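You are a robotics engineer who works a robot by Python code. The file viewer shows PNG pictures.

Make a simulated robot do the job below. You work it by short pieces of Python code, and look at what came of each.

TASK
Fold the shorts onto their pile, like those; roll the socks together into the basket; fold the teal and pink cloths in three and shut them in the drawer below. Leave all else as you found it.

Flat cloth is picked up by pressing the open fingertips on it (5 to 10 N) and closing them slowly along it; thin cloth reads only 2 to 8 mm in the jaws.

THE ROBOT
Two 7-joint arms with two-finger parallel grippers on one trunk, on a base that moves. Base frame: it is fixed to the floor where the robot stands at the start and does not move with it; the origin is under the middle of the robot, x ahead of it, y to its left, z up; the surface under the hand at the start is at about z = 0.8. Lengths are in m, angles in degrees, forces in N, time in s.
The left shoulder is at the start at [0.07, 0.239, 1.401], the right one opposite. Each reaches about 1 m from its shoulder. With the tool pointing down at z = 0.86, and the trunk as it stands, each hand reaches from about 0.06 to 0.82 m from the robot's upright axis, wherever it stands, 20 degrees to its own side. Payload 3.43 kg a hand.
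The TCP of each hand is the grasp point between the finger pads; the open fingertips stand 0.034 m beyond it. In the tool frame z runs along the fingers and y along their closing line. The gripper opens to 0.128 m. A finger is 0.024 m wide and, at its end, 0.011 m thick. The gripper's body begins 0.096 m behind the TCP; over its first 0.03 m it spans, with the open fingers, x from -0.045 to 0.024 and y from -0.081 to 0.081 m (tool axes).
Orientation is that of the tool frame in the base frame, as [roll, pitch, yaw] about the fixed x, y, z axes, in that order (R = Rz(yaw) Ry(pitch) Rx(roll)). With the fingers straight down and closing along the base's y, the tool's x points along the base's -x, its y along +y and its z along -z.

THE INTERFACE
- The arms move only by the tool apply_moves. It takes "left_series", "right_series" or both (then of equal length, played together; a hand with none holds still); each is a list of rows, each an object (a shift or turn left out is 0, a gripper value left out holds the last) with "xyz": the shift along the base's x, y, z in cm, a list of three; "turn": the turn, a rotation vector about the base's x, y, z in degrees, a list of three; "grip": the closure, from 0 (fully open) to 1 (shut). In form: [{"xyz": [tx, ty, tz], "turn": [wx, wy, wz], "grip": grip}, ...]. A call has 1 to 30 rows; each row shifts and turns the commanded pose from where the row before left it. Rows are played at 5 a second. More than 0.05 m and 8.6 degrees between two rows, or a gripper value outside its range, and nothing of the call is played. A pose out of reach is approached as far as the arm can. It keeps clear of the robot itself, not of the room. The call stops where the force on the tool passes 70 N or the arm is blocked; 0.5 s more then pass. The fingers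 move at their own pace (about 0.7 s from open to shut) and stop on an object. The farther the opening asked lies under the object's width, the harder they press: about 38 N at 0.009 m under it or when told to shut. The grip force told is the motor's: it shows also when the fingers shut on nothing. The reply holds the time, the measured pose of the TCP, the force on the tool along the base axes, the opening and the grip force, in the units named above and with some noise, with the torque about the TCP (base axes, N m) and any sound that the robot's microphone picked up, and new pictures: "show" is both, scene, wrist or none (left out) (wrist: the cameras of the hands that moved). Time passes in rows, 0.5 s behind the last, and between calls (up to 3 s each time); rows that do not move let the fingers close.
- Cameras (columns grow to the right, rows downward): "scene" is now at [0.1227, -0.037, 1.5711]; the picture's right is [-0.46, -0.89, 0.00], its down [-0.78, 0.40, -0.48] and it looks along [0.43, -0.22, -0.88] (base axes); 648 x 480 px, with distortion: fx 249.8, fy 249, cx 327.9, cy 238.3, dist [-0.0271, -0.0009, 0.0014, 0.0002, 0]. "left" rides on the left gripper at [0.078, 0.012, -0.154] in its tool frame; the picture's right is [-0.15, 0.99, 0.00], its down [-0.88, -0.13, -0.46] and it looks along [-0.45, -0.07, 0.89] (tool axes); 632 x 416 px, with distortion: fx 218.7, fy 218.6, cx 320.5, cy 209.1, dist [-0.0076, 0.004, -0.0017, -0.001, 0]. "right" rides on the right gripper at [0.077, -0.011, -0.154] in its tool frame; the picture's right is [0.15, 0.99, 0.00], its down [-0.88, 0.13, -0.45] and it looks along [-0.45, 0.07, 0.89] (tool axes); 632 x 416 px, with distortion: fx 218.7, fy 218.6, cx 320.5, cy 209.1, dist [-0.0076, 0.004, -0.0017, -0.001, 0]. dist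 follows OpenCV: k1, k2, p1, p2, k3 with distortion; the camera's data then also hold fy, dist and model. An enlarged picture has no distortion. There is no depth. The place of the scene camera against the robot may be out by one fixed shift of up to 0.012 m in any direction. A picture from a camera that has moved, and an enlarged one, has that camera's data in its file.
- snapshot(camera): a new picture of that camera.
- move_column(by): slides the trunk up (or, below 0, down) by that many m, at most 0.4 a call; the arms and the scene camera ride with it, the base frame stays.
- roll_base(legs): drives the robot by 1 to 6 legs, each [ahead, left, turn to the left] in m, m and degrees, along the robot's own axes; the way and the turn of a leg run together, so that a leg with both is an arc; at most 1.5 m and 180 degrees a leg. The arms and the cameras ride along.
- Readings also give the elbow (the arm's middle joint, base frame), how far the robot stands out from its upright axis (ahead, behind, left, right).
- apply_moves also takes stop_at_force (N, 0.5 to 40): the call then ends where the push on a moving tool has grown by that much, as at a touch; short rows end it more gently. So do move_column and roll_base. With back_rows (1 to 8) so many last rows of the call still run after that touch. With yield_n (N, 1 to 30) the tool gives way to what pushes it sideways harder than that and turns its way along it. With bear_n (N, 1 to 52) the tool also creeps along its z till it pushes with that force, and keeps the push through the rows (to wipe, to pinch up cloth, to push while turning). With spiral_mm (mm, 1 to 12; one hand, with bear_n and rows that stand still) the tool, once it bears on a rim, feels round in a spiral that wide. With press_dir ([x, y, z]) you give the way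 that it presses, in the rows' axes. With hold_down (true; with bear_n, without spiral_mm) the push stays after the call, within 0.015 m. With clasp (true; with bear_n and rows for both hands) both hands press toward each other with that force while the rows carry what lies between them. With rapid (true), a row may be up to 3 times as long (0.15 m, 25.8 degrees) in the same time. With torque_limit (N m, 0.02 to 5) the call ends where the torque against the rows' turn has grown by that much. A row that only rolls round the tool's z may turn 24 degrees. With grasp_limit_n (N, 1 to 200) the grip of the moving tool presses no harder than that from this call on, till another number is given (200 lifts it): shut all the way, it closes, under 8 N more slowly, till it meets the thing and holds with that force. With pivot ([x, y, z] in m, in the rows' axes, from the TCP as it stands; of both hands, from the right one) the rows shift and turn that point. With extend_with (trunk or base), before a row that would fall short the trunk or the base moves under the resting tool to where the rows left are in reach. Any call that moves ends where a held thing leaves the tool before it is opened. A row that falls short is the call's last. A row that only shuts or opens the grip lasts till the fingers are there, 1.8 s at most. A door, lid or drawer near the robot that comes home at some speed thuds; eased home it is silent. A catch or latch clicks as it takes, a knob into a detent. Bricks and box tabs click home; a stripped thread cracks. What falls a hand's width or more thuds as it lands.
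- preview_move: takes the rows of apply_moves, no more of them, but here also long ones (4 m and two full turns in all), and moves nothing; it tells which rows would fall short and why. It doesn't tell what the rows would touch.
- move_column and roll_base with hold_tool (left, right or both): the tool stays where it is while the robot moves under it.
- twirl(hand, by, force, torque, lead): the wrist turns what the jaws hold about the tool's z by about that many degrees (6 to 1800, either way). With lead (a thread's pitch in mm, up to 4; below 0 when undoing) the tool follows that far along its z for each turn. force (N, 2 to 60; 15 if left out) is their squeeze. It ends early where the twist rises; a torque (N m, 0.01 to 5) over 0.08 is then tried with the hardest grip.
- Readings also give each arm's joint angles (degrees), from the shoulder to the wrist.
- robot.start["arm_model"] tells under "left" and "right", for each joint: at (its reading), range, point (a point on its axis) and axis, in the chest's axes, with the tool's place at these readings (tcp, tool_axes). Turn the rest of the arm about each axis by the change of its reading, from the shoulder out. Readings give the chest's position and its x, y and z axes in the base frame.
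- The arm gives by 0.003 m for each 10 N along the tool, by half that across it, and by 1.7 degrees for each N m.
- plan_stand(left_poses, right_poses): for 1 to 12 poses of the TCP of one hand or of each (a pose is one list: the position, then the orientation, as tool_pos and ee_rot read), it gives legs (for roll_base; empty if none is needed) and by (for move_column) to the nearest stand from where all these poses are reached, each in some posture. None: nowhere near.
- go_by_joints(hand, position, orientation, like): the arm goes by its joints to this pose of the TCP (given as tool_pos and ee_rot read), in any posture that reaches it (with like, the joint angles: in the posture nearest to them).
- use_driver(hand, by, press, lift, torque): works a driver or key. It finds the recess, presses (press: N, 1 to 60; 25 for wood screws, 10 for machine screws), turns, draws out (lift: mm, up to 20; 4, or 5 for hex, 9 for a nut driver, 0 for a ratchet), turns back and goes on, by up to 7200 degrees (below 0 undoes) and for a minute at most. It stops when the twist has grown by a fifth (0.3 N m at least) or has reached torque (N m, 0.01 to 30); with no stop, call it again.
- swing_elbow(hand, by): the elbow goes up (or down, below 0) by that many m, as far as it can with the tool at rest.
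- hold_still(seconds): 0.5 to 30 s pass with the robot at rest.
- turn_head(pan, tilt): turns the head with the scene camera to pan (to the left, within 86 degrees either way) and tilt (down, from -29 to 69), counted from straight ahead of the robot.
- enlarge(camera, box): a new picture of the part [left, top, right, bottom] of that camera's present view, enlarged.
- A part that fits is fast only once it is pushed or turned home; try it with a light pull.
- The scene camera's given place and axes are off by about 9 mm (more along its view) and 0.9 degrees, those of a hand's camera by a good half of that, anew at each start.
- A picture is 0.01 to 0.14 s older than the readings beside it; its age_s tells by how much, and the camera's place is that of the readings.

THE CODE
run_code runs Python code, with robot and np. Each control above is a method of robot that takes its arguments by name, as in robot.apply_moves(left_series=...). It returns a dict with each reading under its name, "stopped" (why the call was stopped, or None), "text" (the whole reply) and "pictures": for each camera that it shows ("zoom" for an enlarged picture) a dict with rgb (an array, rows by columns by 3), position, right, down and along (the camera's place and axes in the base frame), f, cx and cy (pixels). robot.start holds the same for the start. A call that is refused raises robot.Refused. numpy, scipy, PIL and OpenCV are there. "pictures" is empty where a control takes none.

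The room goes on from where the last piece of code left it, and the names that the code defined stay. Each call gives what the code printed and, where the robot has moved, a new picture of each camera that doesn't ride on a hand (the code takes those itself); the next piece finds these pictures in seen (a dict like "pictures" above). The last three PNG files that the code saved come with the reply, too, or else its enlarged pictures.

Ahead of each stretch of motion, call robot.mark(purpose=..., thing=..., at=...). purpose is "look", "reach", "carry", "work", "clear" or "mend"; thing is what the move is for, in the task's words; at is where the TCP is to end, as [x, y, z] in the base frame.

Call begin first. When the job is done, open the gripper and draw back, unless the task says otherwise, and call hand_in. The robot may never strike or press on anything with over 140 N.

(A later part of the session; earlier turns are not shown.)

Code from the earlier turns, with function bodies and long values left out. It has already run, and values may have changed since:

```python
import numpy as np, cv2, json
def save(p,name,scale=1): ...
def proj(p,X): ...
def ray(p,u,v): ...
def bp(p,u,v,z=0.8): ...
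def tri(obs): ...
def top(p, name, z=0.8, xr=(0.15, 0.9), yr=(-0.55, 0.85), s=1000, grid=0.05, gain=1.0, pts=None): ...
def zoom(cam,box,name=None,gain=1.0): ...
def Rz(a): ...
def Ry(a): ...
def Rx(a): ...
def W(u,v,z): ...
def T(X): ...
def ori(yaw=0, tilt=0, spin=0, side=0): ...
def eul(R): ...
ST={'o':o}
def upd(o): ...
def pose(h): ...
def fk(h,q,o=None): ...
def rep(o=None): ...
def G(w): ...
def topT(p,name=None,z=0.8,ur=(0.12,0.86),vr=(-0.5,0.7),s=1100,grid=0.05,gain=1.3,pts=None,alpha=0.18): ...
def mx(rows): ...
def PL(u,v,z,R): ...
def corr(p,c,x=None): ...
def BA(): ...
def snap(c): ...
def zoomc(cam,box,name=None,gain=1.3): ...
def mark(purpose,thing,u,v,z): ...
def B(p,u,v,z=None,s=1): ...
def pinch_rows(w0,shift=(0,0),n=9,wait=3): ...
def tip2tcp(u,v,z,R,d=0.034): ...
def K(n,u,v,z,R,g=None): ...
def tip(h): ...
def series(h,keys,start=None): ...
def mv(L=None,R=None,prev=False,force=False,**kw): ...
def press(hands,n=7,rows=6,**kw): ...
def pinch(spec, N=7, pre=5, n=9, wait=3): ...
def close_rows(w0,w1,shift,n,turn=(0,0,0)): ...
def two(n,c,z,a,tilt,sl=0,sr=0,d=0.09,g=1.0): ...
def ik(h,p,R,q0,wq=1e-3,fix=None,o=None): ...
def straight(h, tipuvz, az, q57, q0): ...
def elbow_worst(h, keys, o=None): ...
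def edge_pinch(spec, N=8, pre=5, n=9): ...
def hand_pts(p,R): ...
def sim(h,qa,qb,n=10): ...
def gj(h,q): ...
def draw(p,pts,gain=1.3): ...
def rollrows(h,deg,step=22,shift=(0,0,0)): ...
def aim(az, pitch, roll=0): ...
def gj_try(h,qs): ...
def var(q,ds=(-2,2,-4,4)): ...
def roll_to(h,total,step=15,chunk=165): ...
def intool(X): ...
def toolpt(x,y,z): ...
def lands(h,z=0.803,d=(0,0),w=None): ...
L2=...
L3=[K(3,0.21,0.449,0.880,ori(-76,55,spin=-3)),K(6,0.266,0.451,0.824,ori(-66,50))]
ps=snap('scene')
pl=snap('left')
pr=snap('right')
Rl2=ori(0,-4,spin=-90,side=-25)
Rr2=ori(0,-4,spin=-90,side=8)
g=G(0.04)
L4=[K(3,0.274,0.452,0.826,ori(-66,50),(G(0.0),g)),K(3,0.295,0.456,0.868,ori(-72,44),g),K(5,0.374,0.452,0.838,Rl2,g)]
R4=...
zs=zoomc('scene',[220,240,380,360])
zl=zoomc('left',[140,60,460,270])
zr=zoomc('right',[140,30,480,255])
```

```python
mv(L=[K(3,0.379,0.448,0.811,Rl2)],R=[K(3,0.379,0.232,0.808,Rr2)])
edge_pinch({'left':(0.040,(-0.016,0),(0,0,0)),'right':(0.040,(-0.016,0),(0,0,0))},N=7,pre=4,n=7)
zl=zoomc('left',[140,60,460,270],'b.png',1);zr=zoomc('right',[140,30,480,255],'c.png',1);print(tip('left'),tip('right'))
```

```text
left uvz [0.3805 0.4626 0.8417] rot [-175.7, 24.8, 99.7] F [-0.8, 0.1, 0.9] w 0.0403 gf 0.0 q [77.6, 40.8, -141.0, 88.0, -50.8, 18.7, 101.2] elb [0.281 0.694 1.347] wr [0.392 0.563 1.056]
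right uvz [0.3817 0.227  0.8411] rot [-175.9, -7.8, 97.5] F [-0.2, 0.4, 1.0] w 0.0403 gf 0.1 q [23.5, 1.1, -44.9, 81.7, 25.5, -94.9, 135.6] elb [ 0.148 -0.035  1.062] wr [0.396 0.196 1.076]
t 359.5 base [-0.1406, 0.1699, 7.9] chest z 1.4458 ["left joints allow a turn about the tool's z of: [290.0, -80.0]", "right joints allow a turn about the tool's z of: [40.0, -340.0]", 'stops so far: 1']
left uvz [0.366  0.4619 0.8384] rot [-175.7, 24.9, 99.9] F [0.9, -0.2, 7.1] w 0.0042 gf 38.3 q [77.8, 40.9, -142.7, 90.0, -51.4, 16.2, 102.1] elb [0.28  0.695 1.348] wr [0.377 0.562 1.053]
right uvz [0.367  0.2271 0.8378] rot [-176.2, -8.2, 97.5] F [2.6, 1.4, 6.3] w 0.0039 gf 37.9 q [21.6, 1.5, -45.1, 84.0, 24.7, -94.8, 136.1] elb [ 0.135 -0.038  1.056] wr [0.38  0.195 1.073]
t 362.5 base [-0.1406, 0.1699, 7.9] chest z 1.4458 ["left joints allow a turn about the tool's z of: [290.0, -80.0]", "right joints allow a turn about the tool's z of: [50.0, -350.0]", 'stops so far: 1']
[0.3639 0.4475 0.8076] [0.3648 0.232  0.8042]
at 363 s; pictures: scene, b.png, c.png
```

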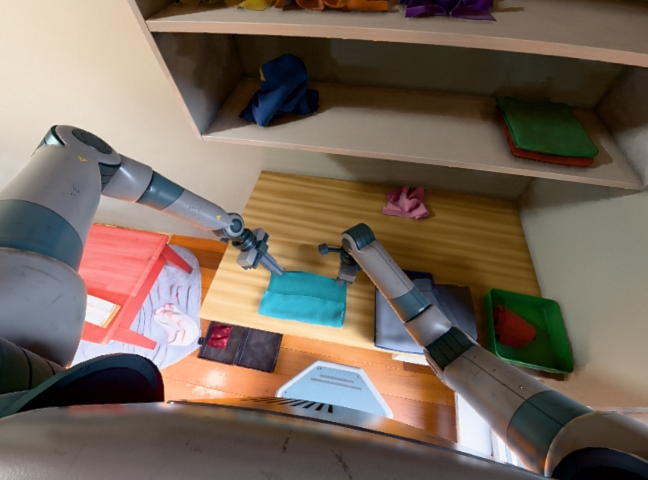

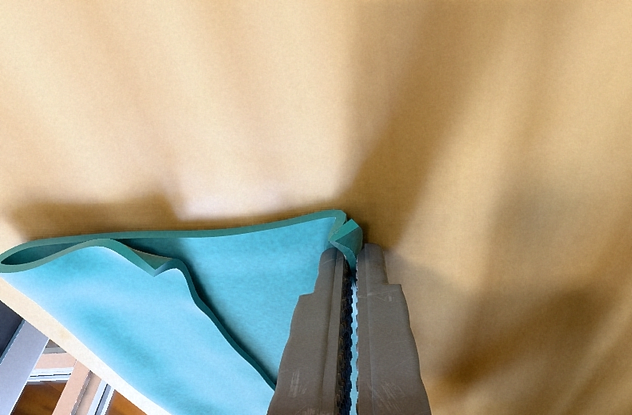

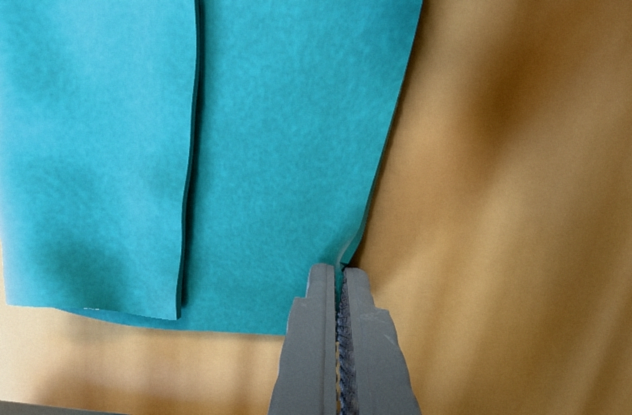

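```python
L5=[K(5,0.305,0.448,0.871,ori(0,2,spin=-90,side=-25)),K(2,0.275,0.448,0.868,ori(0,6,spin=-90,side=-25)),K(4,0.228,0.448,0.833,ori(0,14,spin=-90,side=-25))]
R5=[K(5,0.305,0.229,0.868,ori(0,2,spin=-90,side=8)),K(2,0.275,0.229,0.865,ori(0,6,spin=-90,side=8)),K(4,0.228,0.229,0.830,ori(0,14,spin=-90,side=8))]
mark('work','teal cloth',*L5[-1][1])
mv(L=L5,R=R5)
zs=zoomc('scene',[220,240,380,360]);zl=zoomc('left',[180,60,500,270],'b.png',1);zr=zoomc('right',[170,30,510,255],'c.png',1)
topT(zs,'a.png',z=0.812,ur=(0.14,0.44),vr=(0.14,0.54),s=2000,grid=0.02);print(tip('left'),tip('right'))
```

```text
left uvz [0.2183 0.4628 0.8605] rot [164.8, 24.5, 91.3] F [-1.9, -0.8, 0.6] w 0.0039 gf 37.2 q [36.9, 66.4, -99.7, 118.7, -155.4, 27.6, 167.4] elb [0.07  0.81  1.282] wr [0.165 0.565 1.069]
right uvz [0.2181 0.2241 0.8599] rot [166.1, -7.7, 99.6] F [-0.3, 1.9, 0.1] w 0.0039 gf 37.8 q [3.7, 10.2, -59.1, 113.7, 0.5, -92.8, 149.7] elb [-0.002 -0.098  1.023] wr [0.16  0.192 1.088]
t 365.3 base [-0.1406, 0.1699, 7.9] chest z 1.4468 ["left joints allow a turn about the tool's z of: [350.0, -110.0]", "right joints allow a turn about the tool's z of: [50.0, -360.0]", 'stops so far: 1']
[0.2256 0.4483 0.8306] [0.2261 0.2287 0.8272]
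at 365 s; pictures: scene, b.png, c.png, a.png
```

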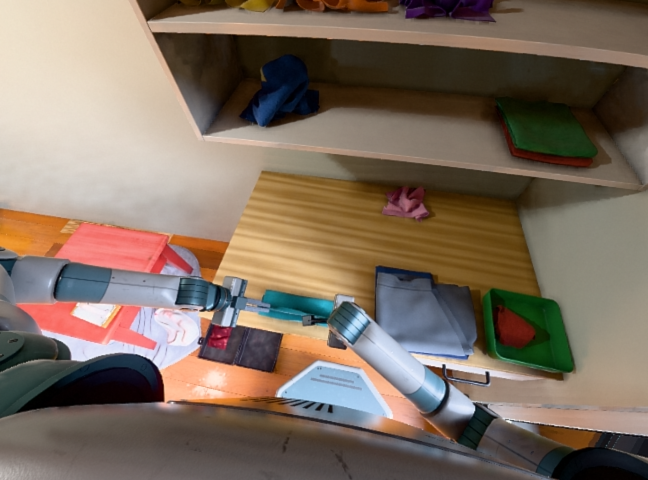

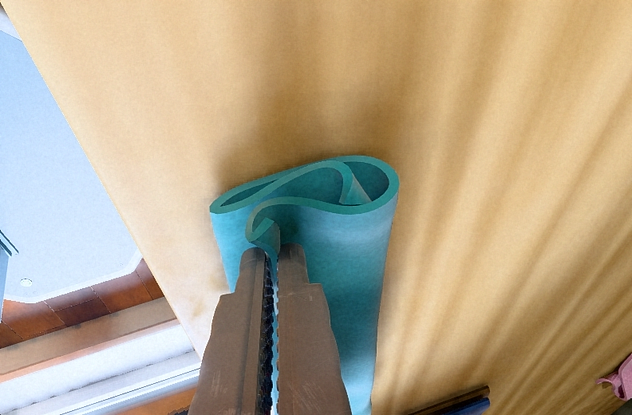

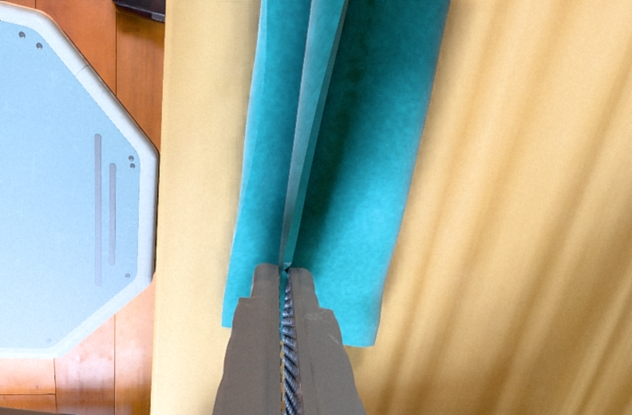

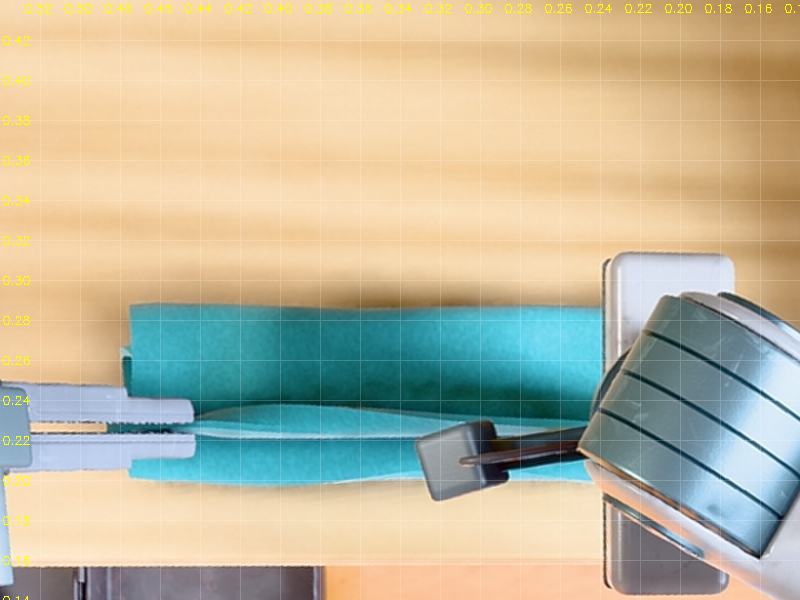

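```python
o=robot.snapshot(camera='scene');upd(o);rep()
print(tip('left'),tip('right'))
zs=zoomc('scene',[220,240,380,360]);zl=zoomc('left',[250,110,430,230],'b.png',1)
topT(zs,'a.png',z=0.812,ur=(0.14,0.44),vr=(0.14,0.54),s=2000,grid=0.02)
zp=zoomc('scene',[365,170,445,235]);topT(zp,'c.png',z=0.805,ur=(0.62,0.88),vr=(-0.16,0.16),s=2400,grid=0.02);
```

```text
left uvz [0.2183 0.4628 0.8605] rot [164.8, 24.5, 91.3] F [-1.9, -0.8, 0.6] w 0.0039 gf 37.2 q [36.9, 66.4, -99.7, 118.7, -155.4, 27.6, 167.4] elb [0.07  0.81  1.282] wr [0.165 0.565 1.069]
right uvz [0.2181 0.2241 0.8599] rot [166.1, -7.7, 99.6] F [-0.3, 1.9, 0.1] w 0.0039 gf 37.8 q [3.7, 10.2, -59.1, 113.7, 0.5, -92.8, 149.7] elb [-0.002 -0.098  1.023] wr [0.16  0.192 1.088]
t 365.3 base [-0.1406, 0.1699, 7.9] chest z 1.4468 ["left joints allow a turn about the tool's z of: [350.0, -110.0]", "right joints allow a turn about the tool's z of: [50.0, -360.0]", 'stops so far: 1']
[0.2256 0.4483 0.8306] [0.2261 0.2287 0.8272]
at 365 s; pictures: b.png, a.png, c.png
```

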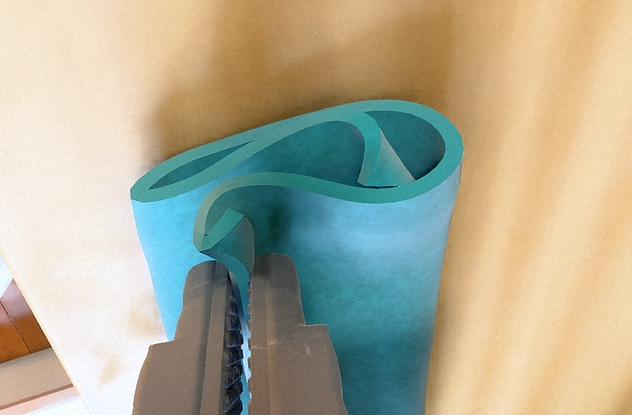

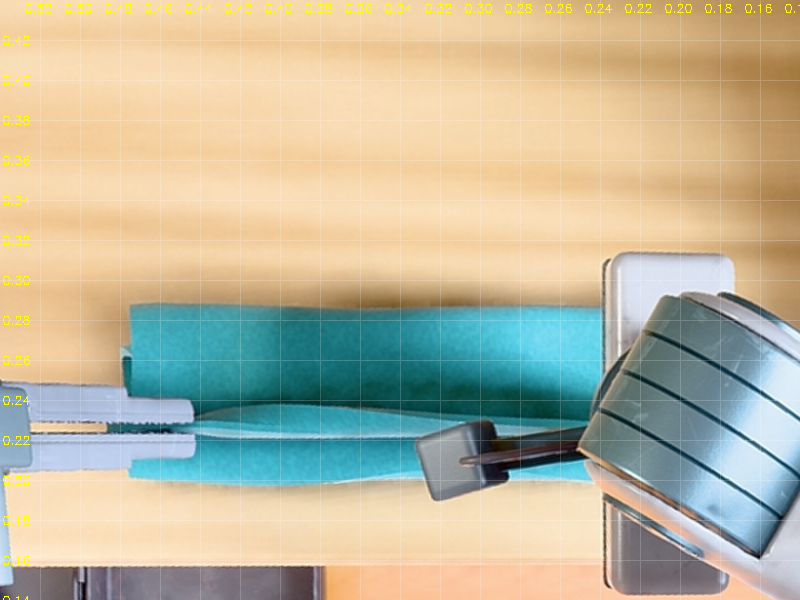

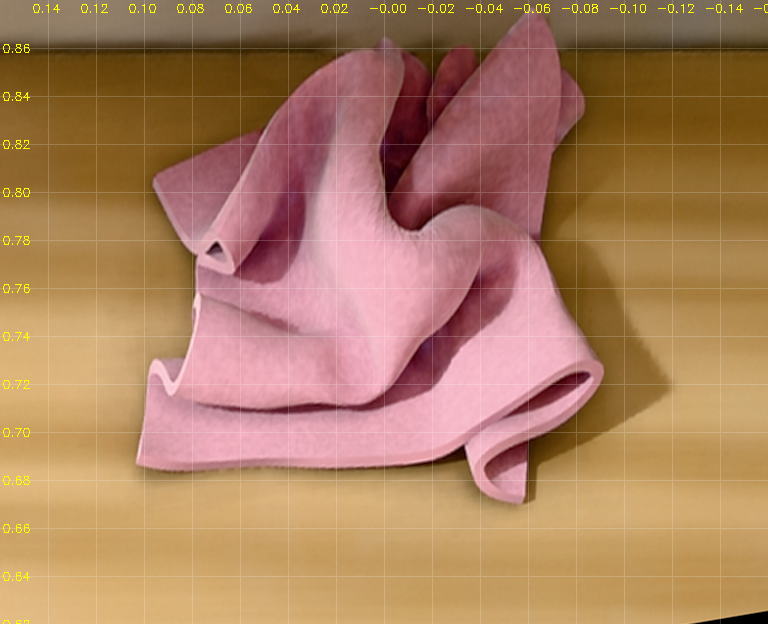

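```python
g=G(0.036)
L6=[K(3,0.216,0.448,0.831,ori(0,14,spin=-90,side=-25),(G(0.0),g)),K(3,0.212,0.448,0.878,ori(0,14,spin=-88,side=-24),g)]
R6=[K(3,0.216,0.229,0.828,ori(0,14,spin=-90,side=8),(G(0.0),g)),K(3,0.212,0.226,0.875,ori(0,15,spin=-88,side=8),g)]
g2=G(0.042)
L7=[K(7,0.44,0.33,0.93,ori(-15,32,spin=-30,side=-8),g2),K(8,0.69,0.10,0.905,ori(-4,45),g2)]
R7=[K(7,0.38,0.05,0.95,ori(0,30,spin=-45),g2),K(8,0.58,-0.12,0.95,ori(5,44),g2)]
mv(L=L6+L7,R=R6+R7,prev=True)
```

```text
24 {'left_series': (4.44, 5.35), 'right_series': (3.94, 5.88)} left hand would fall short: row 17, 18, 19, 20, 21, 22, 23, 24 (row 17: joint 5, 7 at its end (1 is at the shoulder); short by 0.011 m and 2.0 degrees; another posture of the arm reaches the last pose; with extend_with the robot looks for a place from which the rows are in reach)
at 365 s; pictures: scene
```

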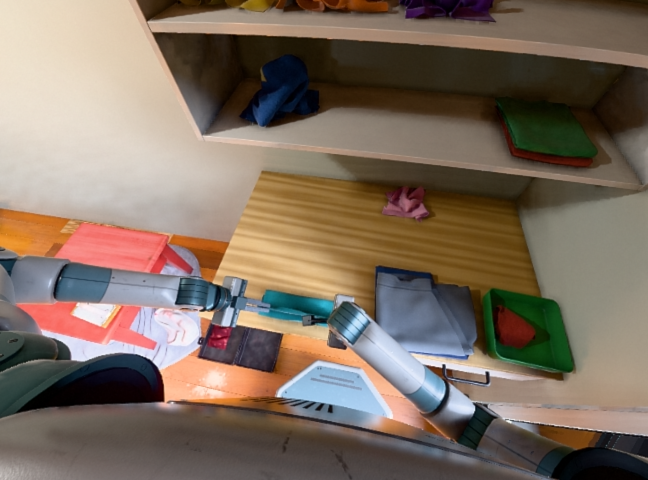

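```python
for nm,L7 in {
 'a':[K(5,0.36,0.41,0.915,ori(0,-4,spin=-75,side=-40),g2),K(6,0.53,0.25,0.92,ori(-45,40,spin=-5),g2),K(6,0.69,0.10,0.905,ori(-4,45),g2)],
 'b':[K(5,0.38,0.40,0.915,ori(0,-8,spin=-75,side=-22),g2),K(6,0.54,0.25,0.92,ori(-30,20,spin=-15),g2),K(6,0.69,0.10,0.905,ori(-4,45),g2)],
 'c':[K(5,0.38,0.40,0.93,ori(0,0,spin=-65,side=-12),g2),K(6,0.54,0.25,0.92,ori(-10,22,spin=-20),g2),K(6,0.69,0.10,0.905,ori(-4,45),g2)]}.items():
    print(nm);mv(L=L6+L7,prev=True)
```

```text
a
23 {'left_series': (4.3, 7.51)} left hand would fall short: row 20, 21, 22, 23 (row 20: joint 5, 7 at its end (1 is at the shoulder); short by 0.043 m and 8.0 degrees; another posture of the arm reaches the last pose; with extend_with the robot looks for a place from which the rows are in reach)
b
23 {'left_series': (4.92, 7.77)} left hand would fall short: row 19, 20, 21, 22, 23 (row 19: joint 5, 7 at its end (1 is at the shoulder); short by 0.04 m and 9.0 degrees; another posture of the arm reaches the last pose; with extend_with the robot looks for a place from which the rows are in reach)
c
23 {'left_series': (4.91, 6.63)} left hand would fall short: row 16, 17, 18, 19, 20, 21, 22, 23 (row 16: joint 5, 7 at its end (1 is at the shoulder); short by 0.011 m and 2.0 degrees; another posture of the arm reaches the last pose; with extend_with the robot looks for a place from which the rows are in reach)
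at 365 s; pictures: scene
```

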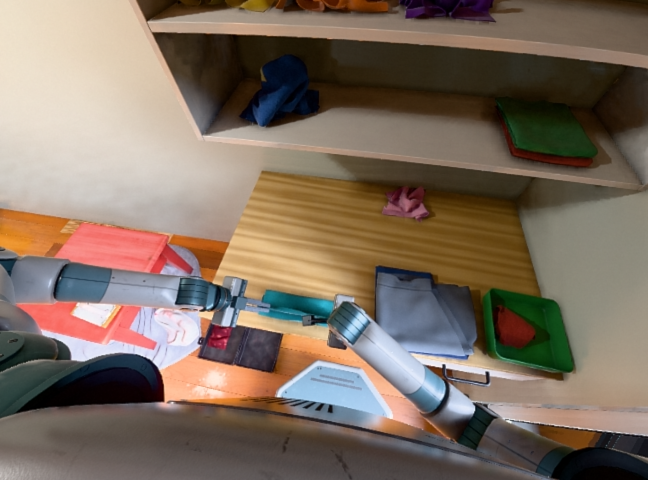

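```python
L7=[K(6,0.30,0.43,0.93,ori(0,14,spin=-72,side=-26),g2),K(7,0.40,0.38,0.95,ori(0,16,spin=-50,side=-28),g2)]
R7=[K(6,0.38,0.05,0.95,ori(0,30,spin=-45),g2),K(7,0.58,-0.12,0.95,ori(5,44),g2)]
print(elbow_worst('right',R7))
mark('clear','teal cloth',*L7[-1][1])
mv(L=L6+L7,R=R6+R7)
zs=zoomc('scene',[220,240,380,360])
topT(zs,'a.png',z=0.812,ur=(0.14,0.44),vr=(0.14,0.54),s=2000,grid=0.02)
zr=zoomc('right',[260,40,560,260],'b.png')
Rl=ori(-4,45)
for q0 in ([40,10,-70,70,20,-50,10],[50,20,-90,70,30,-50,20]):
    q,e,a=ik('left',W(*tip2tcp(0.66,0.125,0.915,Rl)),Rl,q0);print(np.round(q),e,a)
    sim('left',ST['o']['left_joint angles'],q,8)
```

```text
[(0.4, [0.22, -0.29, 1.21], [0.24, 0.05, 1.19]), (0.54, [0.19, -0.37, 1.29], [0.39, -0.14, 1.15])]
left uvz [0.3918 0.3965 0.9785] rot [-174.9, 31.3, 135.1] F [-2.6, 1.3, 0.4] w 0.042 gf 0.1 q [22.8, 50.5, -45.8, 116.1, -121.2, 61.6, 172.5] elb [0.089 0.743 1.187] wr [0.331 0.507 1.181]
right uvz [ 0.5568 -0.1213  0.9735] rot [-180.0, 43.9, -166.9] F [-0.2, 0.6, -0.5] w 0.042 gf 0.0 q [43.6, 51.4, -73.1, 102.2, 17.7, -49.8, 64.8] elb [ 0.164 -0.366  1.242] wr [ 0.391 -0.135  1.145]
t 370.9 base [-0.1406, 0.1699, 7.9] chest z 1.4465 ["left joints allow a turn about the tool's z of: [360.0, -50.0]", "right joints allow a turn about the tool's z of: [200.0, -300.0]", 'stops so far: 1']
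[ 38.  -3. -54.  65.  -6. -61.  53.] 6.054258431299362e-07 0.001000489372144122
0.0 tip [0.398 0.381 0.952] zmin 0.949 umax 0.458 elb [0.09 0.74 1.19] wr [0.33 0.51 1.18]
0.1 tip [0.433 0.276 0.994] zmin 0.988 umax 0.489 elb [0.11 0.71 1.16] wr [0.36 0.48 1.16]
0.2 tip [0.485 0.205 1.054] zmin 1.019 umax 0.524 elb [0.14 0.67 1.14] wr [0.39 0.44 1.14]
0.4 tip [0.551 0.171 1.106] zmin 1.018 umax 0.585 elb [0.16 0.62 1.12] wr [0.41 0.4  1.12]
0.5 tip [0.622 0.164 1.128] zmin 1.017 umax 0.650 elb [0.18 0.58 1.11] wr [0.43 0.35 1.11]
0.6 tip [0.682 0.17  1.112] zmin 1.008 umax 0.702 elb [0.2  0.53 1.11] wr [0.45 0.3  1.1 ]
0.8 tip [0.715 0.171 1.059] zmin 0.991 umax 0.726 elb [0.21 0.48 1.11] wr [0.46 0.25 1.1 ]
0.9 tip [0.709 0.156 0.986] zmin 0.976 umax 0.713 elb [0.23 0.43 1.11] wr [0.47 0.2  1.1 ]
1.0 tip [0.66  0.125 0.915] zmin 0.915 umax 0.663 elb [0.24 0.38 1.12] wr [0.47 0.14 1.11]
[ 47.   2. -72.  65.   4. -62.  68.] 6.419424479889411e-07 0.0010583360063738242
0.0 tip [0.398 0.381 0.952] zmin 0.949 umax 0.458 elb [0.09 0.74 1.19] wr [0.33 0.51 1.18]
0.1 tip [0.423 0.273 0.989] zmin 0.981 umax 0.484 elb [0.12 0.71 1.16] wr [0.36 0.47 1.16]
0.2 tip [0.467 0.196 1.042] zmin 1.015 umax 0.517 elb [0.14 0.67 1.15] wr [0.38 0.44 1.13]
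0.4 tip [0.529 0.153 1.087] zmin 1.012 umax 0.562 elb [0.17 0.63 1.14] wr [0.41 0.39 1.12]
0.5 tip [0.597 0.136 1.104] zmin 1.010 umax 0.627 elb [0.2  0.59 1.13] wr [0.43 0.34 1.11]
0.6 tip [0.658 0.131 1.085] zmin 1.001 umax 0.680 elb [0.22 0.55 1.13] wr [0.44 0.29 1.1 ]
0.8 tip [0.694 0.13  1.037] zmin 0.986 umax 0.707 elb [0.24 0.5  1.14] wr [0.46 0.24 1.1 ]
0.9 tip [0.696 0.129 0.973] zmin 0.965 umax 0.702 elb [0.26 0.46 1.15] wr [0.46 0.19 1.1 ]
1.0 tip [0.66  0.125 0.915] zmin 0.915 umax 0.663 elb [0.28 0.41 1.16] wr [0.47 0.14 1.11]
at 371 s; pictures: scene, a.png, b.png
```

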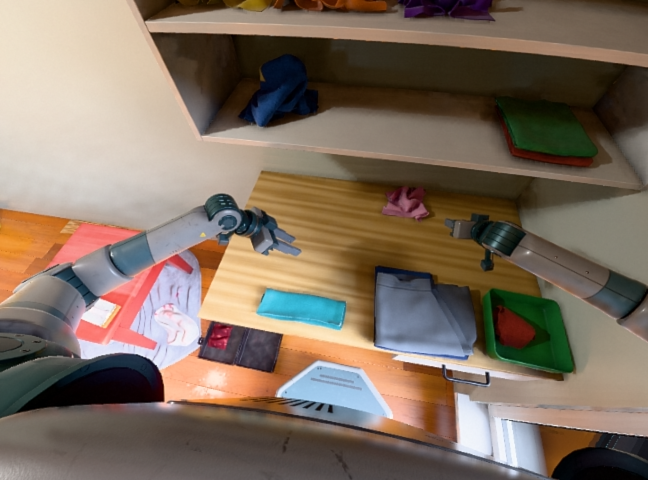

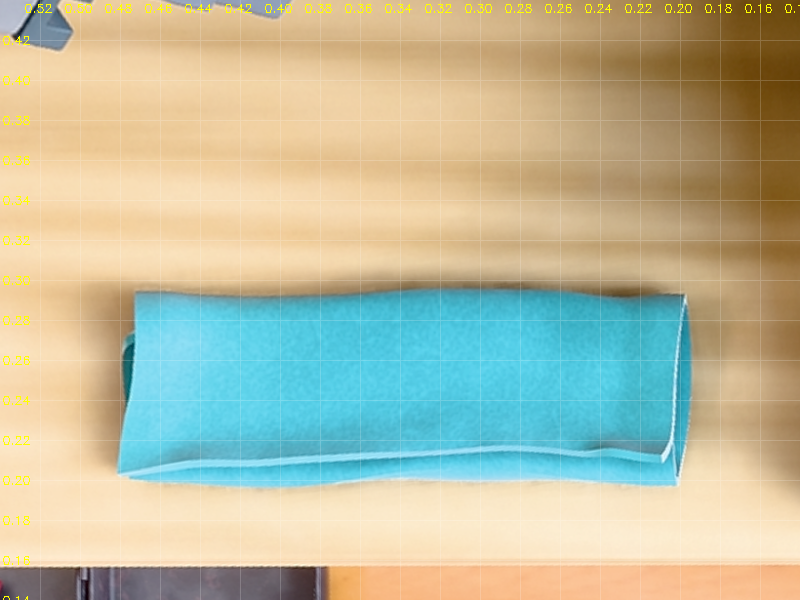

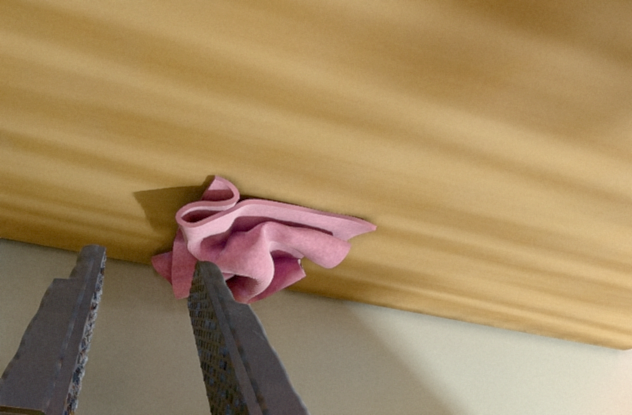

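```python
def shelf_clear(h,qa,qb,n=20):
    m=9;zm=9
    for s in np.linspace(0,1,n+1):
        P,R=fk(h,np.array(qa)*(1-s)+np.array(qb)*s);H=hand_pts(P[7],R)
        d=np.hypot(np.maximum(0.547-H[:,0],0),np.maximum(1.19-H[:,2],0)).min()
        w=T(P[5]);d=min(d,np.hypot(max(0.547-w[0],0),max(1.19-w[2],0))-0.055)
        m=min(m,d);zm=min(zm,H[:,2].min())
    return round(m,3),round(zm,3)
qa=ST['o']['left_joint angles']
for t,R_ in (((0.50,0.27,0.90),ori(-20,40)),((0.55,0.25,0.88),ori(-25,45)),((0.55,0.25,0.88),ori(-10,30)),((0.58,0.22,0.88),ori(-30,50)),((0.52,0.25,0.90),ori(-35,45))):
    for q0 in ([40,10,-70,70,20,-50,10],[50,40,-100,90,-20,-40,80],[60,35,-120,80,-40,-30,100]):
        q,e,a=ik('left',W(*tip2tcp(*t,R_)),R_,q0);P,_=fk('left',q)
        print(t,np.round(q),round(e,4),shelf_clear('left',qa,q),np.round(T(P[3]),2))
```

```text
(0.5, 0.27, 0.9) [ 22.  26. -51. 106.  10. -65.  37.] 0.0 (np.float64(0.033), np.float64(0.9)) [0.12 0.59 1.08]
(0.5, 0.27, 0.9) [  55.   33. -100.  106.   11.  -58.   79.] 0.0 (np.float64(0.082), np.float64(0.9)) [0.26 0.64 1.23]
(0.5, 0.27, 0.9) [  70.   29. -121.  106.    9.  -55.   99.] 0.0 (np.float64(0.111), np.float64(0.9)) [0.32 0.61 1.3 ]
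(0.55, 0.25, 0.88) [ 24.  23. -52.  94.  12. -51.  31.] 0.0 (np.float64(0.044), np.float64(0.88)) [0.14 0.57 1.09]
(0.55, 0.25, 0.88) [  56.   30. -101.   94.    6.  -45.   79.] 0.0 (np.float64(0.099), np.float64(0.88)) [0.27 0.61 1.22]
(0.55, 0.25, 0.88) [  68.   26. -122.   94.    2.  -44.  100.] 0.0 (np.float64(0.13), np.float64(0.88)) [0.32 0.59 1.28]
(0.55, 0.25, 0.88) [ 31.  16. -53.  90.  14. -75.  42.] 0.0 (np.float64(0.017), np.float64(0.88)) [0.19 0.52 1.1 ]
(0.55, 0.25, 0.88) [ 57.  24. -95.  90.  29. -62.  74.] 0.0 (np.float64(0.066), np.float64(0.88)) [0.3  0.57 1.22]
(0.55, 0.25, 0.88) [  71.   20. -116.   90.   33.  -54.   91.] 0.0 (np.float64(0.096), np.float64(0.88)) [0.34 0.55 1.3 ]
(0.58, 0.22, 0.88) [ 27.  21. -53.  87.  14. -41.  25.] 0.0 (np.float64(0.047), np.float64(0.88)) [0.16 0.55 1.09]
(0.58, 0.22, 0.88) [  56.   27. -101.   87.    0.  -37.   80.] 0.0 (np.float64(0.113), np.float64(0.88)) [0.28 0.59 1.22]
(0.58, 0.22, 0.88) [  67.   23. -120.   87.   -6.  -37.  103.] 0.0 (np.float64(0.139), np.float64(0.88)) [0.32 0.57 1.27]
(0.52, 0.25, 0.9) [ 27.  30. -57. 100.  21. -49.  25.] 0.0 (np.float64(0.045), np.float64(0.9)) [0.15 0.62 1.11]
(0.52, 0.25, 0.9) [  61.   34. -107.  100.    7.  -39.   76.] 0.0 (np.float64(0.099), np.float64(0.9)) [0.28 0.64 1.26]
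(0.52, 0.25, 0.9) [  73.   28. -127.  100.   -3.  -39.  101.] 0.0 (np.float64(0.132), np.float64(0.9)) [0.32 0.61 1.32]
at 371 s; pictures: none, as the robot has not moved
```

```python
R_=ori(-16,46);qs=[]
for q0 in ([58,24,-104,82,4,-42,84],[64,22,-114,82,0,-40,94],[52,22,-94,82,6,-44,74]):
    q,e,a=ik('left',W(*tip2tcp(0.625,0.17,0.915,R_)),R_,q0);print(np.round(q),e,shelf_clear('left',qa,q));qs.append(q)
mark('reach','pink cloth',*tip2tcp(0.705,0.095,0.81,ori(-4,45)))
gj_try('left',[q for q in qs if shelf_clear('left',qa,q)[0]>0.06])
upd(robot.move_column(by=-0.06));rep()
zl=zoomc('left',[200,60,440,240],'a.png',1.2);print(tip('left'),tip('right'))
```

```text
[  61.   15. -101.   81.   14.  -52.   84.] 2.268741397939959e-07 (np.float64(0.084), np.float64(0.915))
[  67.   14. -111.   81.   15.  -50.   93.] 2.8234380458309664e-07 (np.float64(0.084), np.float64(0.915))
[ 55.  16. -91.  81.  12. -54.  75.] 1.7953508343041353e-07 (np.float64(0.071), np.float64(0.915))
left uvz [0.6021 0.1753 0.9385] rot [179.9, 46.0, 171.8] F [-3.9, 1.7, -1.8] w 0.042 gf 0.1 q [60.0, 16.0, -98.9, 82.1, 12.8, -53.3, 82.0] elb [0.319 0.513 1.231] wr [0.436 0.223 1.104]
right uvz [ 0.5568 -0.1222  0.9732] rot [-180.0, 43.9, -167.0] F [-0.5, 0.5, -0.7] w 0.042 gf 0.0 q [43.6, 51.5, -73.1, 102.5, 17.6, -50.0, 64.9] elb [ 0.164 -0.368  1.241] wr [ 0.391 -0.136  1.145]
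t 375.4 base [-0.1406, 0.1699, 7.9] chest z 1.446 ['stops so far: 1']
left uvz [0.6015 0.1766 0.8792] rot [179.9, 46.1, 171.9] F [-3.5, 2.0, -1.5] w 0.042 gf 0.1 q [60.1, 16.1, -99.2, 82.1, 12.7, -53.1, 82.3] elb [0.318 0.514 1.173] wr [0.436 0.224 1.045]
right uvz [ 0.557  -0.1224  0.9144] rot [-180.0, 43.9, -167.0] F [-0.4, 0.4, -0.6] w 0.042 gf 0.1 q [43.4, 51.4, -72.8, 102.4, 17.6, -49.9, 64.6] elb [ 0.164 -0.368  1.182] wr [ 0.391 -0.136  1.086]
t 376.8 base [-0.1406, 0.1699, 7.9] chest z 1.3873 ['stops so far: 1']
[0.625  0.1699 0.8556] [ 0.5804 -0.1203  0.8899]
at 377 s; pictures: scene, a.png
```

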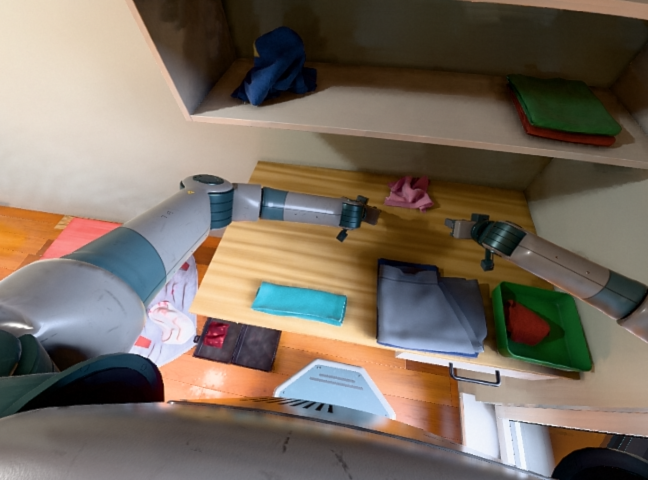

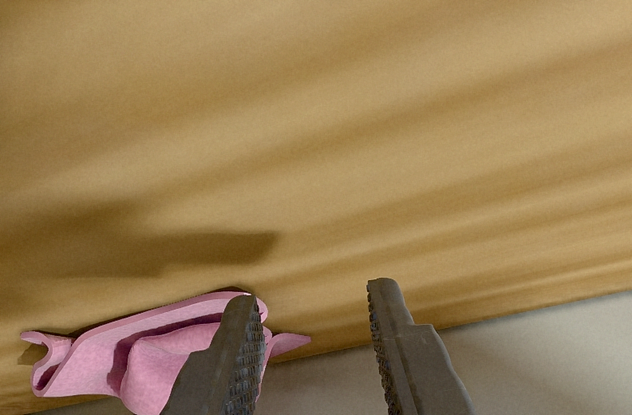

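```python
Rl=ori(-3,45,side=-4)
mv(L=[K(5,0.709,0.094,0.806,Rl)],prev=True)
mv(L=[K(5,0.700,0.094,0.835,Rl,g2)])
zl=zoomc('left',[220,100,420,235]);zr=zoomc('right',[300,120,500,255],'b.png',1.3)
save(draw(zl,lands('left',d=(0.009,0)),1.2),'a.png');print(tip('left'),np.round(lands('left',d=(0.009,0)),3))
```

```text
5 {'left_series': (3.1, 2.11)} every row is in reach
left uvz [0.6758 0.0978 0.8582] rot [-176.1, 44.9, -175.5] F [-3.8, 2.0, -1.9] w 0.042 gf 0.0 q [58.5, -3.1, -94.0, 49.1, 18.4, -46.2, 80.2] elb [0.319 0.37  1.163] wr [0.508 0.125 1.027]
right uvz [ 0.5568 -0.1223  0.9135] rot [-180.0, 43.9, -167.0] F [-0.7, 0.8, -0.6] w 0.042 gf 0.1 q [43.4, 51.3, -72.8, 102.4, 17.5, -50.1, 64.7] elb [ 0.165 -0.368  1.181] wr [ 0.391 -0.136  1.086]
t 378.4 base [-0.1406, 0.1699, 7.9] chest z 1.3873 ["left joints allow a turn about the tool's z of: [280.0, -130.0]", 'stops so far: 1']
[0.6995 0.0941 0.8342] [[0.699 0.074 0.803]
 [0.704 0.115 0.803]]
at 378 s; pictures: scene, b.png, a.png
```

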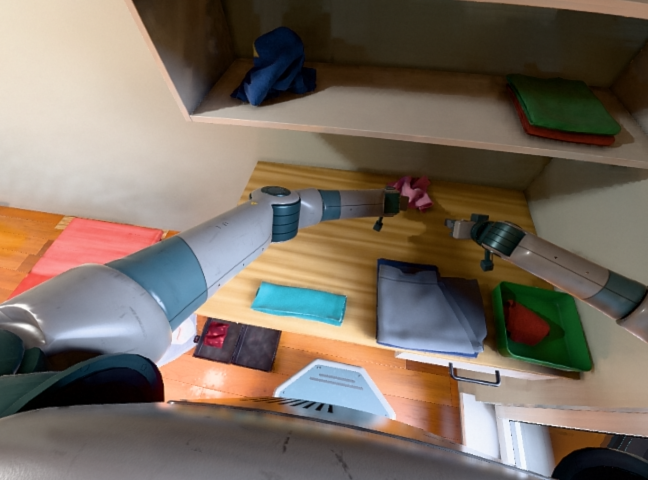

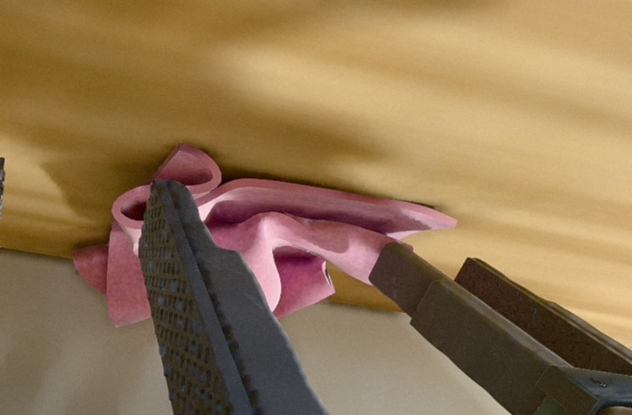

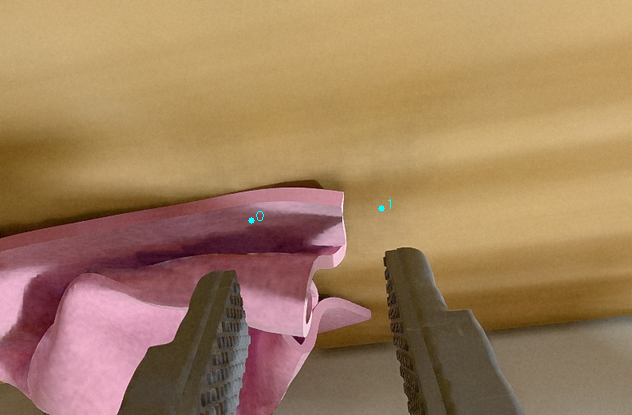

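```python
mv(L=[K(2,0.699,0.093,0.820,Rl),K(2,0.707,0.092,0.812,Rl)])
edge_pinch({'left':(0.042,(-0.001,-0.017),(0,0,0))},N=7,pre=4,n=7)
zl=zoomc('left',[220,100,420,235],'a.png',1.2);zr=zoomc('right',[300,120,500,255],'b.png',1.3);print(tip('left'))
```

```text
left uvz [0.684  0.0953 0.836 ] rot [-176.1, 44.9, -175.0] F [-4.7, 1.9, -1.9] w 0.042 gf 0.1 q [57.6, -7.0, -95.5, 39.6, 19.5, -40.8, 80.0] elb [0.311 0.341 1.158] wr [0.516 0.12  1.005]
right uvz [ 0.5569 -0.1226  0.9135] rot [-180.0, 43.9, -167.0] F [-0.7, 0.9, -0.5] w 0.042 gf 0.0 q [43.4, 51.4, -72.8, 102.5, 17.6, -50.1, 64.6] elb [ 0.164 -0.369  1.181] wr [ 0.391 -0.136  1.085]
t 379.8 base [-0.1406, 0.1699, 7.9] chest z 1.3864 ["left joints allow a turn about the tool's z of: [280.0, -120.0]", 'stops so far: 1']
left uvz [0.6841 0.0797 0.8338] rot [-176.0, 45.5, -175.0] F [-4.1, 5.3, 7.2] w 0.0067 gf 4.4 q [56.8, -10.4, -94.9, 34.1, 18.7, -38.7, 79.5] elb [0.302 0.317 1.157] wr [0.514 0.105 1.001]
right uvz [ 0.5566 -0.1223  0.9138] rot [-180.0, 43.9, -167.0] F [-0.7, 0.5, -0.7] w 0.042 gf 0.0 q [43.5, 51.3, -72.8, 102.4, 17.7, -50.0, 64.6] elb [ 0.164 -0.368  1.181] wr [ 0.391 -0.135  1.086]
t 382.8 base [-0.1406, 0.1699, 7.9] chest z 1.3865 ["left joints allow a turn about the tool's z of: [270.0, -120.0]", 'stops so far: 1']
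[0.7081 0.0761 0.81  ]
at 383 s; pictures: scene, a.png, b.png
```

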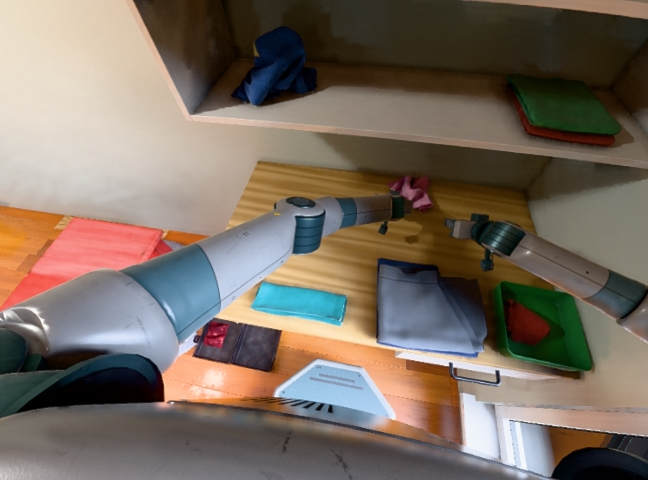

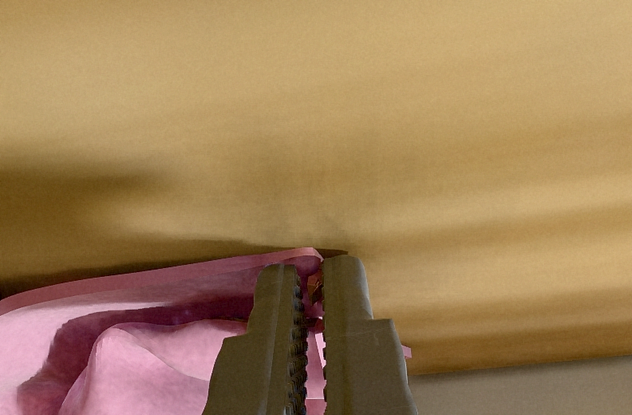

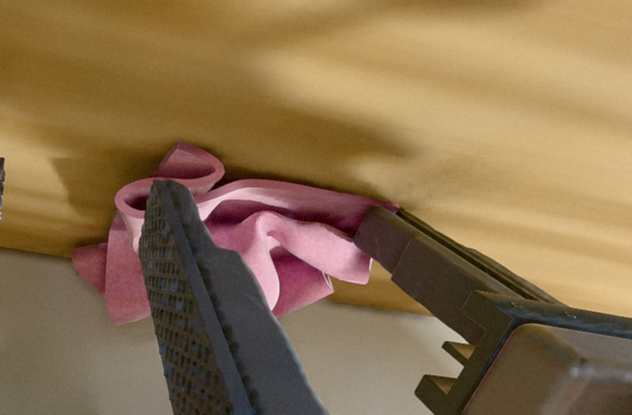

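```python
o=robot.snapshot(camera='left');print(o['text'][:900])
zl=zoomc('left',[270,150,370,218],'a.png',1.5);zr=zoomc('right',[380,160,460,214],'b.png',1.5)
```

```text
taken
at 384 s; pictures: a.png, b.png
```

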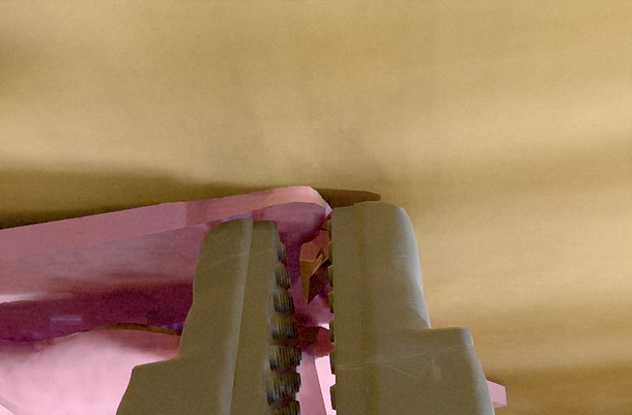

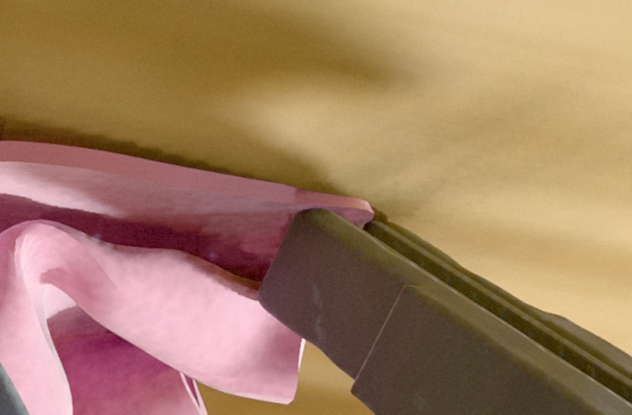

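```python
o=upd(robot.hold_still(seconds=0.5));rep(o);print(o['text'])
zs=zoomc('scene',[360,160,450,227],'a.png',1.4)
```

```text
left uvz [0.684  0.0795 0.8338] rot [-176.0, 45.5, -175.0] F [-3.9, 5.3, 7.2] w 0.0067 gf 4.7 q [56.8, -10.4, -94.9, 34.1, 18.7, -38.8, 79.5] elb [0.302 0.317 1.157] wr [0.514 0.105 1.001]
right uvz [ 0.5565 -0.1223  0.9138] rot [-180.0, 43.9, -167.0] F [-0.5, 0.6, -0.6] w 0.042 gf 0.0 q [43.5, 51.3, -72.8, 102.4, 17.7, -50.0, 64.6] elb [ 0.164 -0.368  1.181] wr [ 0.391 -0.136  1.086]
t 384.8 base [-0.1406, 0.1699, 7.9] chest z 1.3865 ['stops so far: 1']
clock: 384.8
left_tool_pos: [0.6666, 0.1728, 0.8338]
left_ee_rot: [-176.0, 45.5, -175.0]
left_wrist_force: [-3.9, 5.3, 7.2]
left_mean force: [-3.94, 5.12, 7.0]
left_moment: [-0.3, -0.82, -0.27]
left_width: 0.0067
left_grip_force: 4.7
left_joint angles: [56.8, -10.4, -94.9, 34.1, 18.7, -38.8, 79.5]
left_elbow: [0.255, 0.356, 1.157]
right_tool_pos: [0.568, -0.0447, 0.9138]
right_ee_rot: [-180.0, 43.9, -167.0]
right_wrist_force: [-0.5, 0.6, -0.6]
right_mean force: [-0.31, 0.47, -0.65]
right_moment: [-0.07, -0.12, -0.12]
right_width: 0.042
right_grip_force: 0.0
right_joint angles: [43.5, 51.3, -72.8, 102.4, 17.7, -50.0, 64.6]
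right_elbow: [0.212, -0.341, 1.182]
trunk travel left (down, up): [-0.867, 0.073]
robot x, y, heading: [-0.1406, 0.1699, 7.9]
stands out: [0.83, 0.3, 0.31, 0.64]
chest position: [-0.1349, 0.1685, 1.3865]
chest axes: [[0.9905, 0.1373, -0.0032], [-0.1373, 0.9905, 0.0015], [0.0033, -0.001, 1.0]]
head pan, tilt: [10.0, 58.0]
stops so far: 1
at 385 s; pictures: scene, a.png
```

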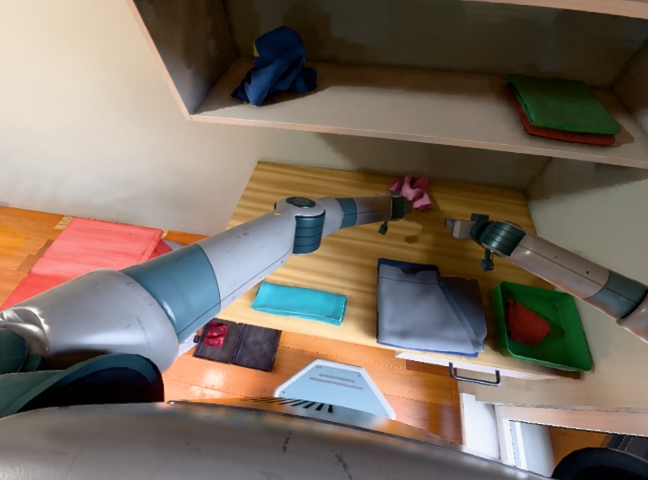

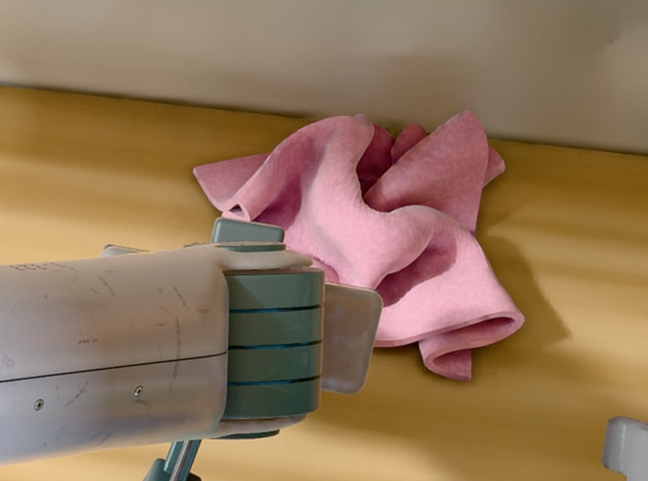

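```python
o=upd(robot.apply_moves(left_series=[{'grip':1.0}]*2));rep(o)
zl=zoomc('left',[270,150,370,218],'a.png',1.5);zr=zoomc('right',[380,160,460,214],'b.png',1.5)
```

```text
left uvz [0.684  0.0795 0.8338] rot [-176.0, 45.5, -175.0] F [-3.7, 5.1, 7.2] w 0.0067 gf 4.2 q [56.8, -10.4, -94.9, 34.1, 18.7, -38.8, 79.5] elb [0.302 0.317 1.157] wr [0.514 0.105 1.001]
right uvz [ 0.5565 -0.1223  0.9138] rot [-180.0, 43.9, -167.0] F [-0.3, 0.4, -0.7] w 0.042 gf 0.0 q [43.5, 51.3, -72.8, 102.4, 17.7, -50.0, 64.6] elb [ 0.164 -0.368  1.181] wr [ 0.391 -0.136  1.086]
t 385.2 base [-0.1406, 0.1699, 7.9] chest z 1.3865 ["left joints allow a turn about the tool's z of: [270.0, -120.0]", 'stops so far: 1']
at 385 s; pictures: scene, a.png, b.png
```

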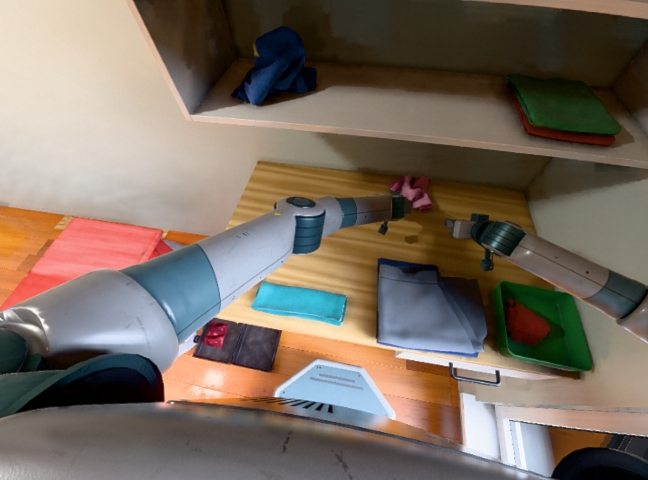

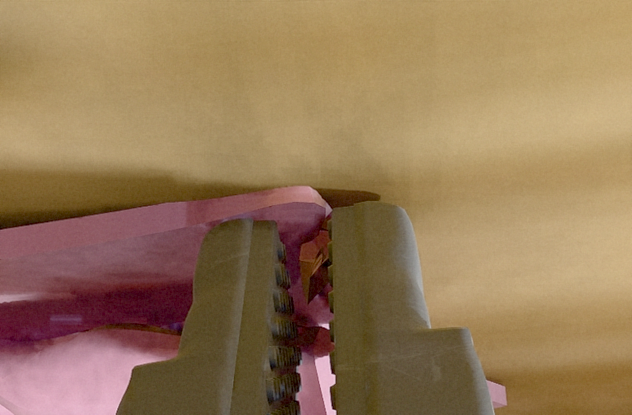

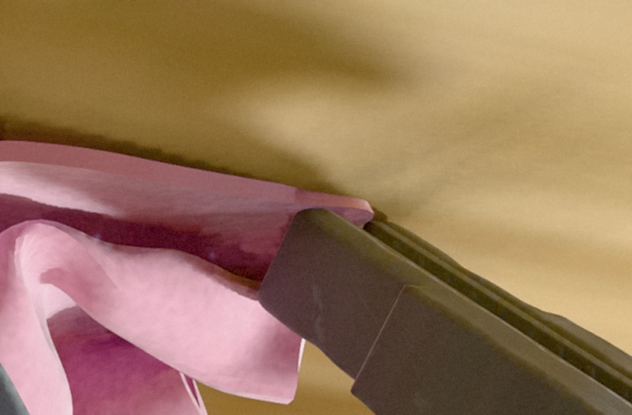

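```python
o=upd(robot.apply_moves(left_series=[{'grip':1.0}]*3,grasp_limit_n=200));rep(o)
zl=zoomc('left',[270,150,370,218],'a.png',1.5);zr=zoomc('right',[380,160,460,214],'b.png',1.5)
```

```text
left uvz [0.684  0.0795 0.8338] rot [-176.0, 45.5, -175.0] F [-3.9, 5.1, 7.3] w 0.0067 gf 4.5 q [56.8, -10.4, -94.9, 34.1, 18.7, -38.8, 79.5] elb [0.302 0.317 1.157] wr [0.514 0.105 1.001]
right uvz [ 0.5565 -0.1223  0.9138] rot [-180.0, 43.9, -167.0] F [-0.6, 0.4, -0.6] w 0.042 gf 0.0 q [43.5, 51.3, -72.8, 102.4, 17.7, -50.0, 64.6] elb [ 0.164 -0.368  1.181] wr [ 0.391 -0.136  1.086]
t 385.9 base [-0.1406, 0.1699, 7.9] chest z 1.3865 ["left joints allow a turn about the tool's z of: [270.0, -120.0]", 'stops so far: 1']
at 386 s; pictures: scene, a.png, b.png
```

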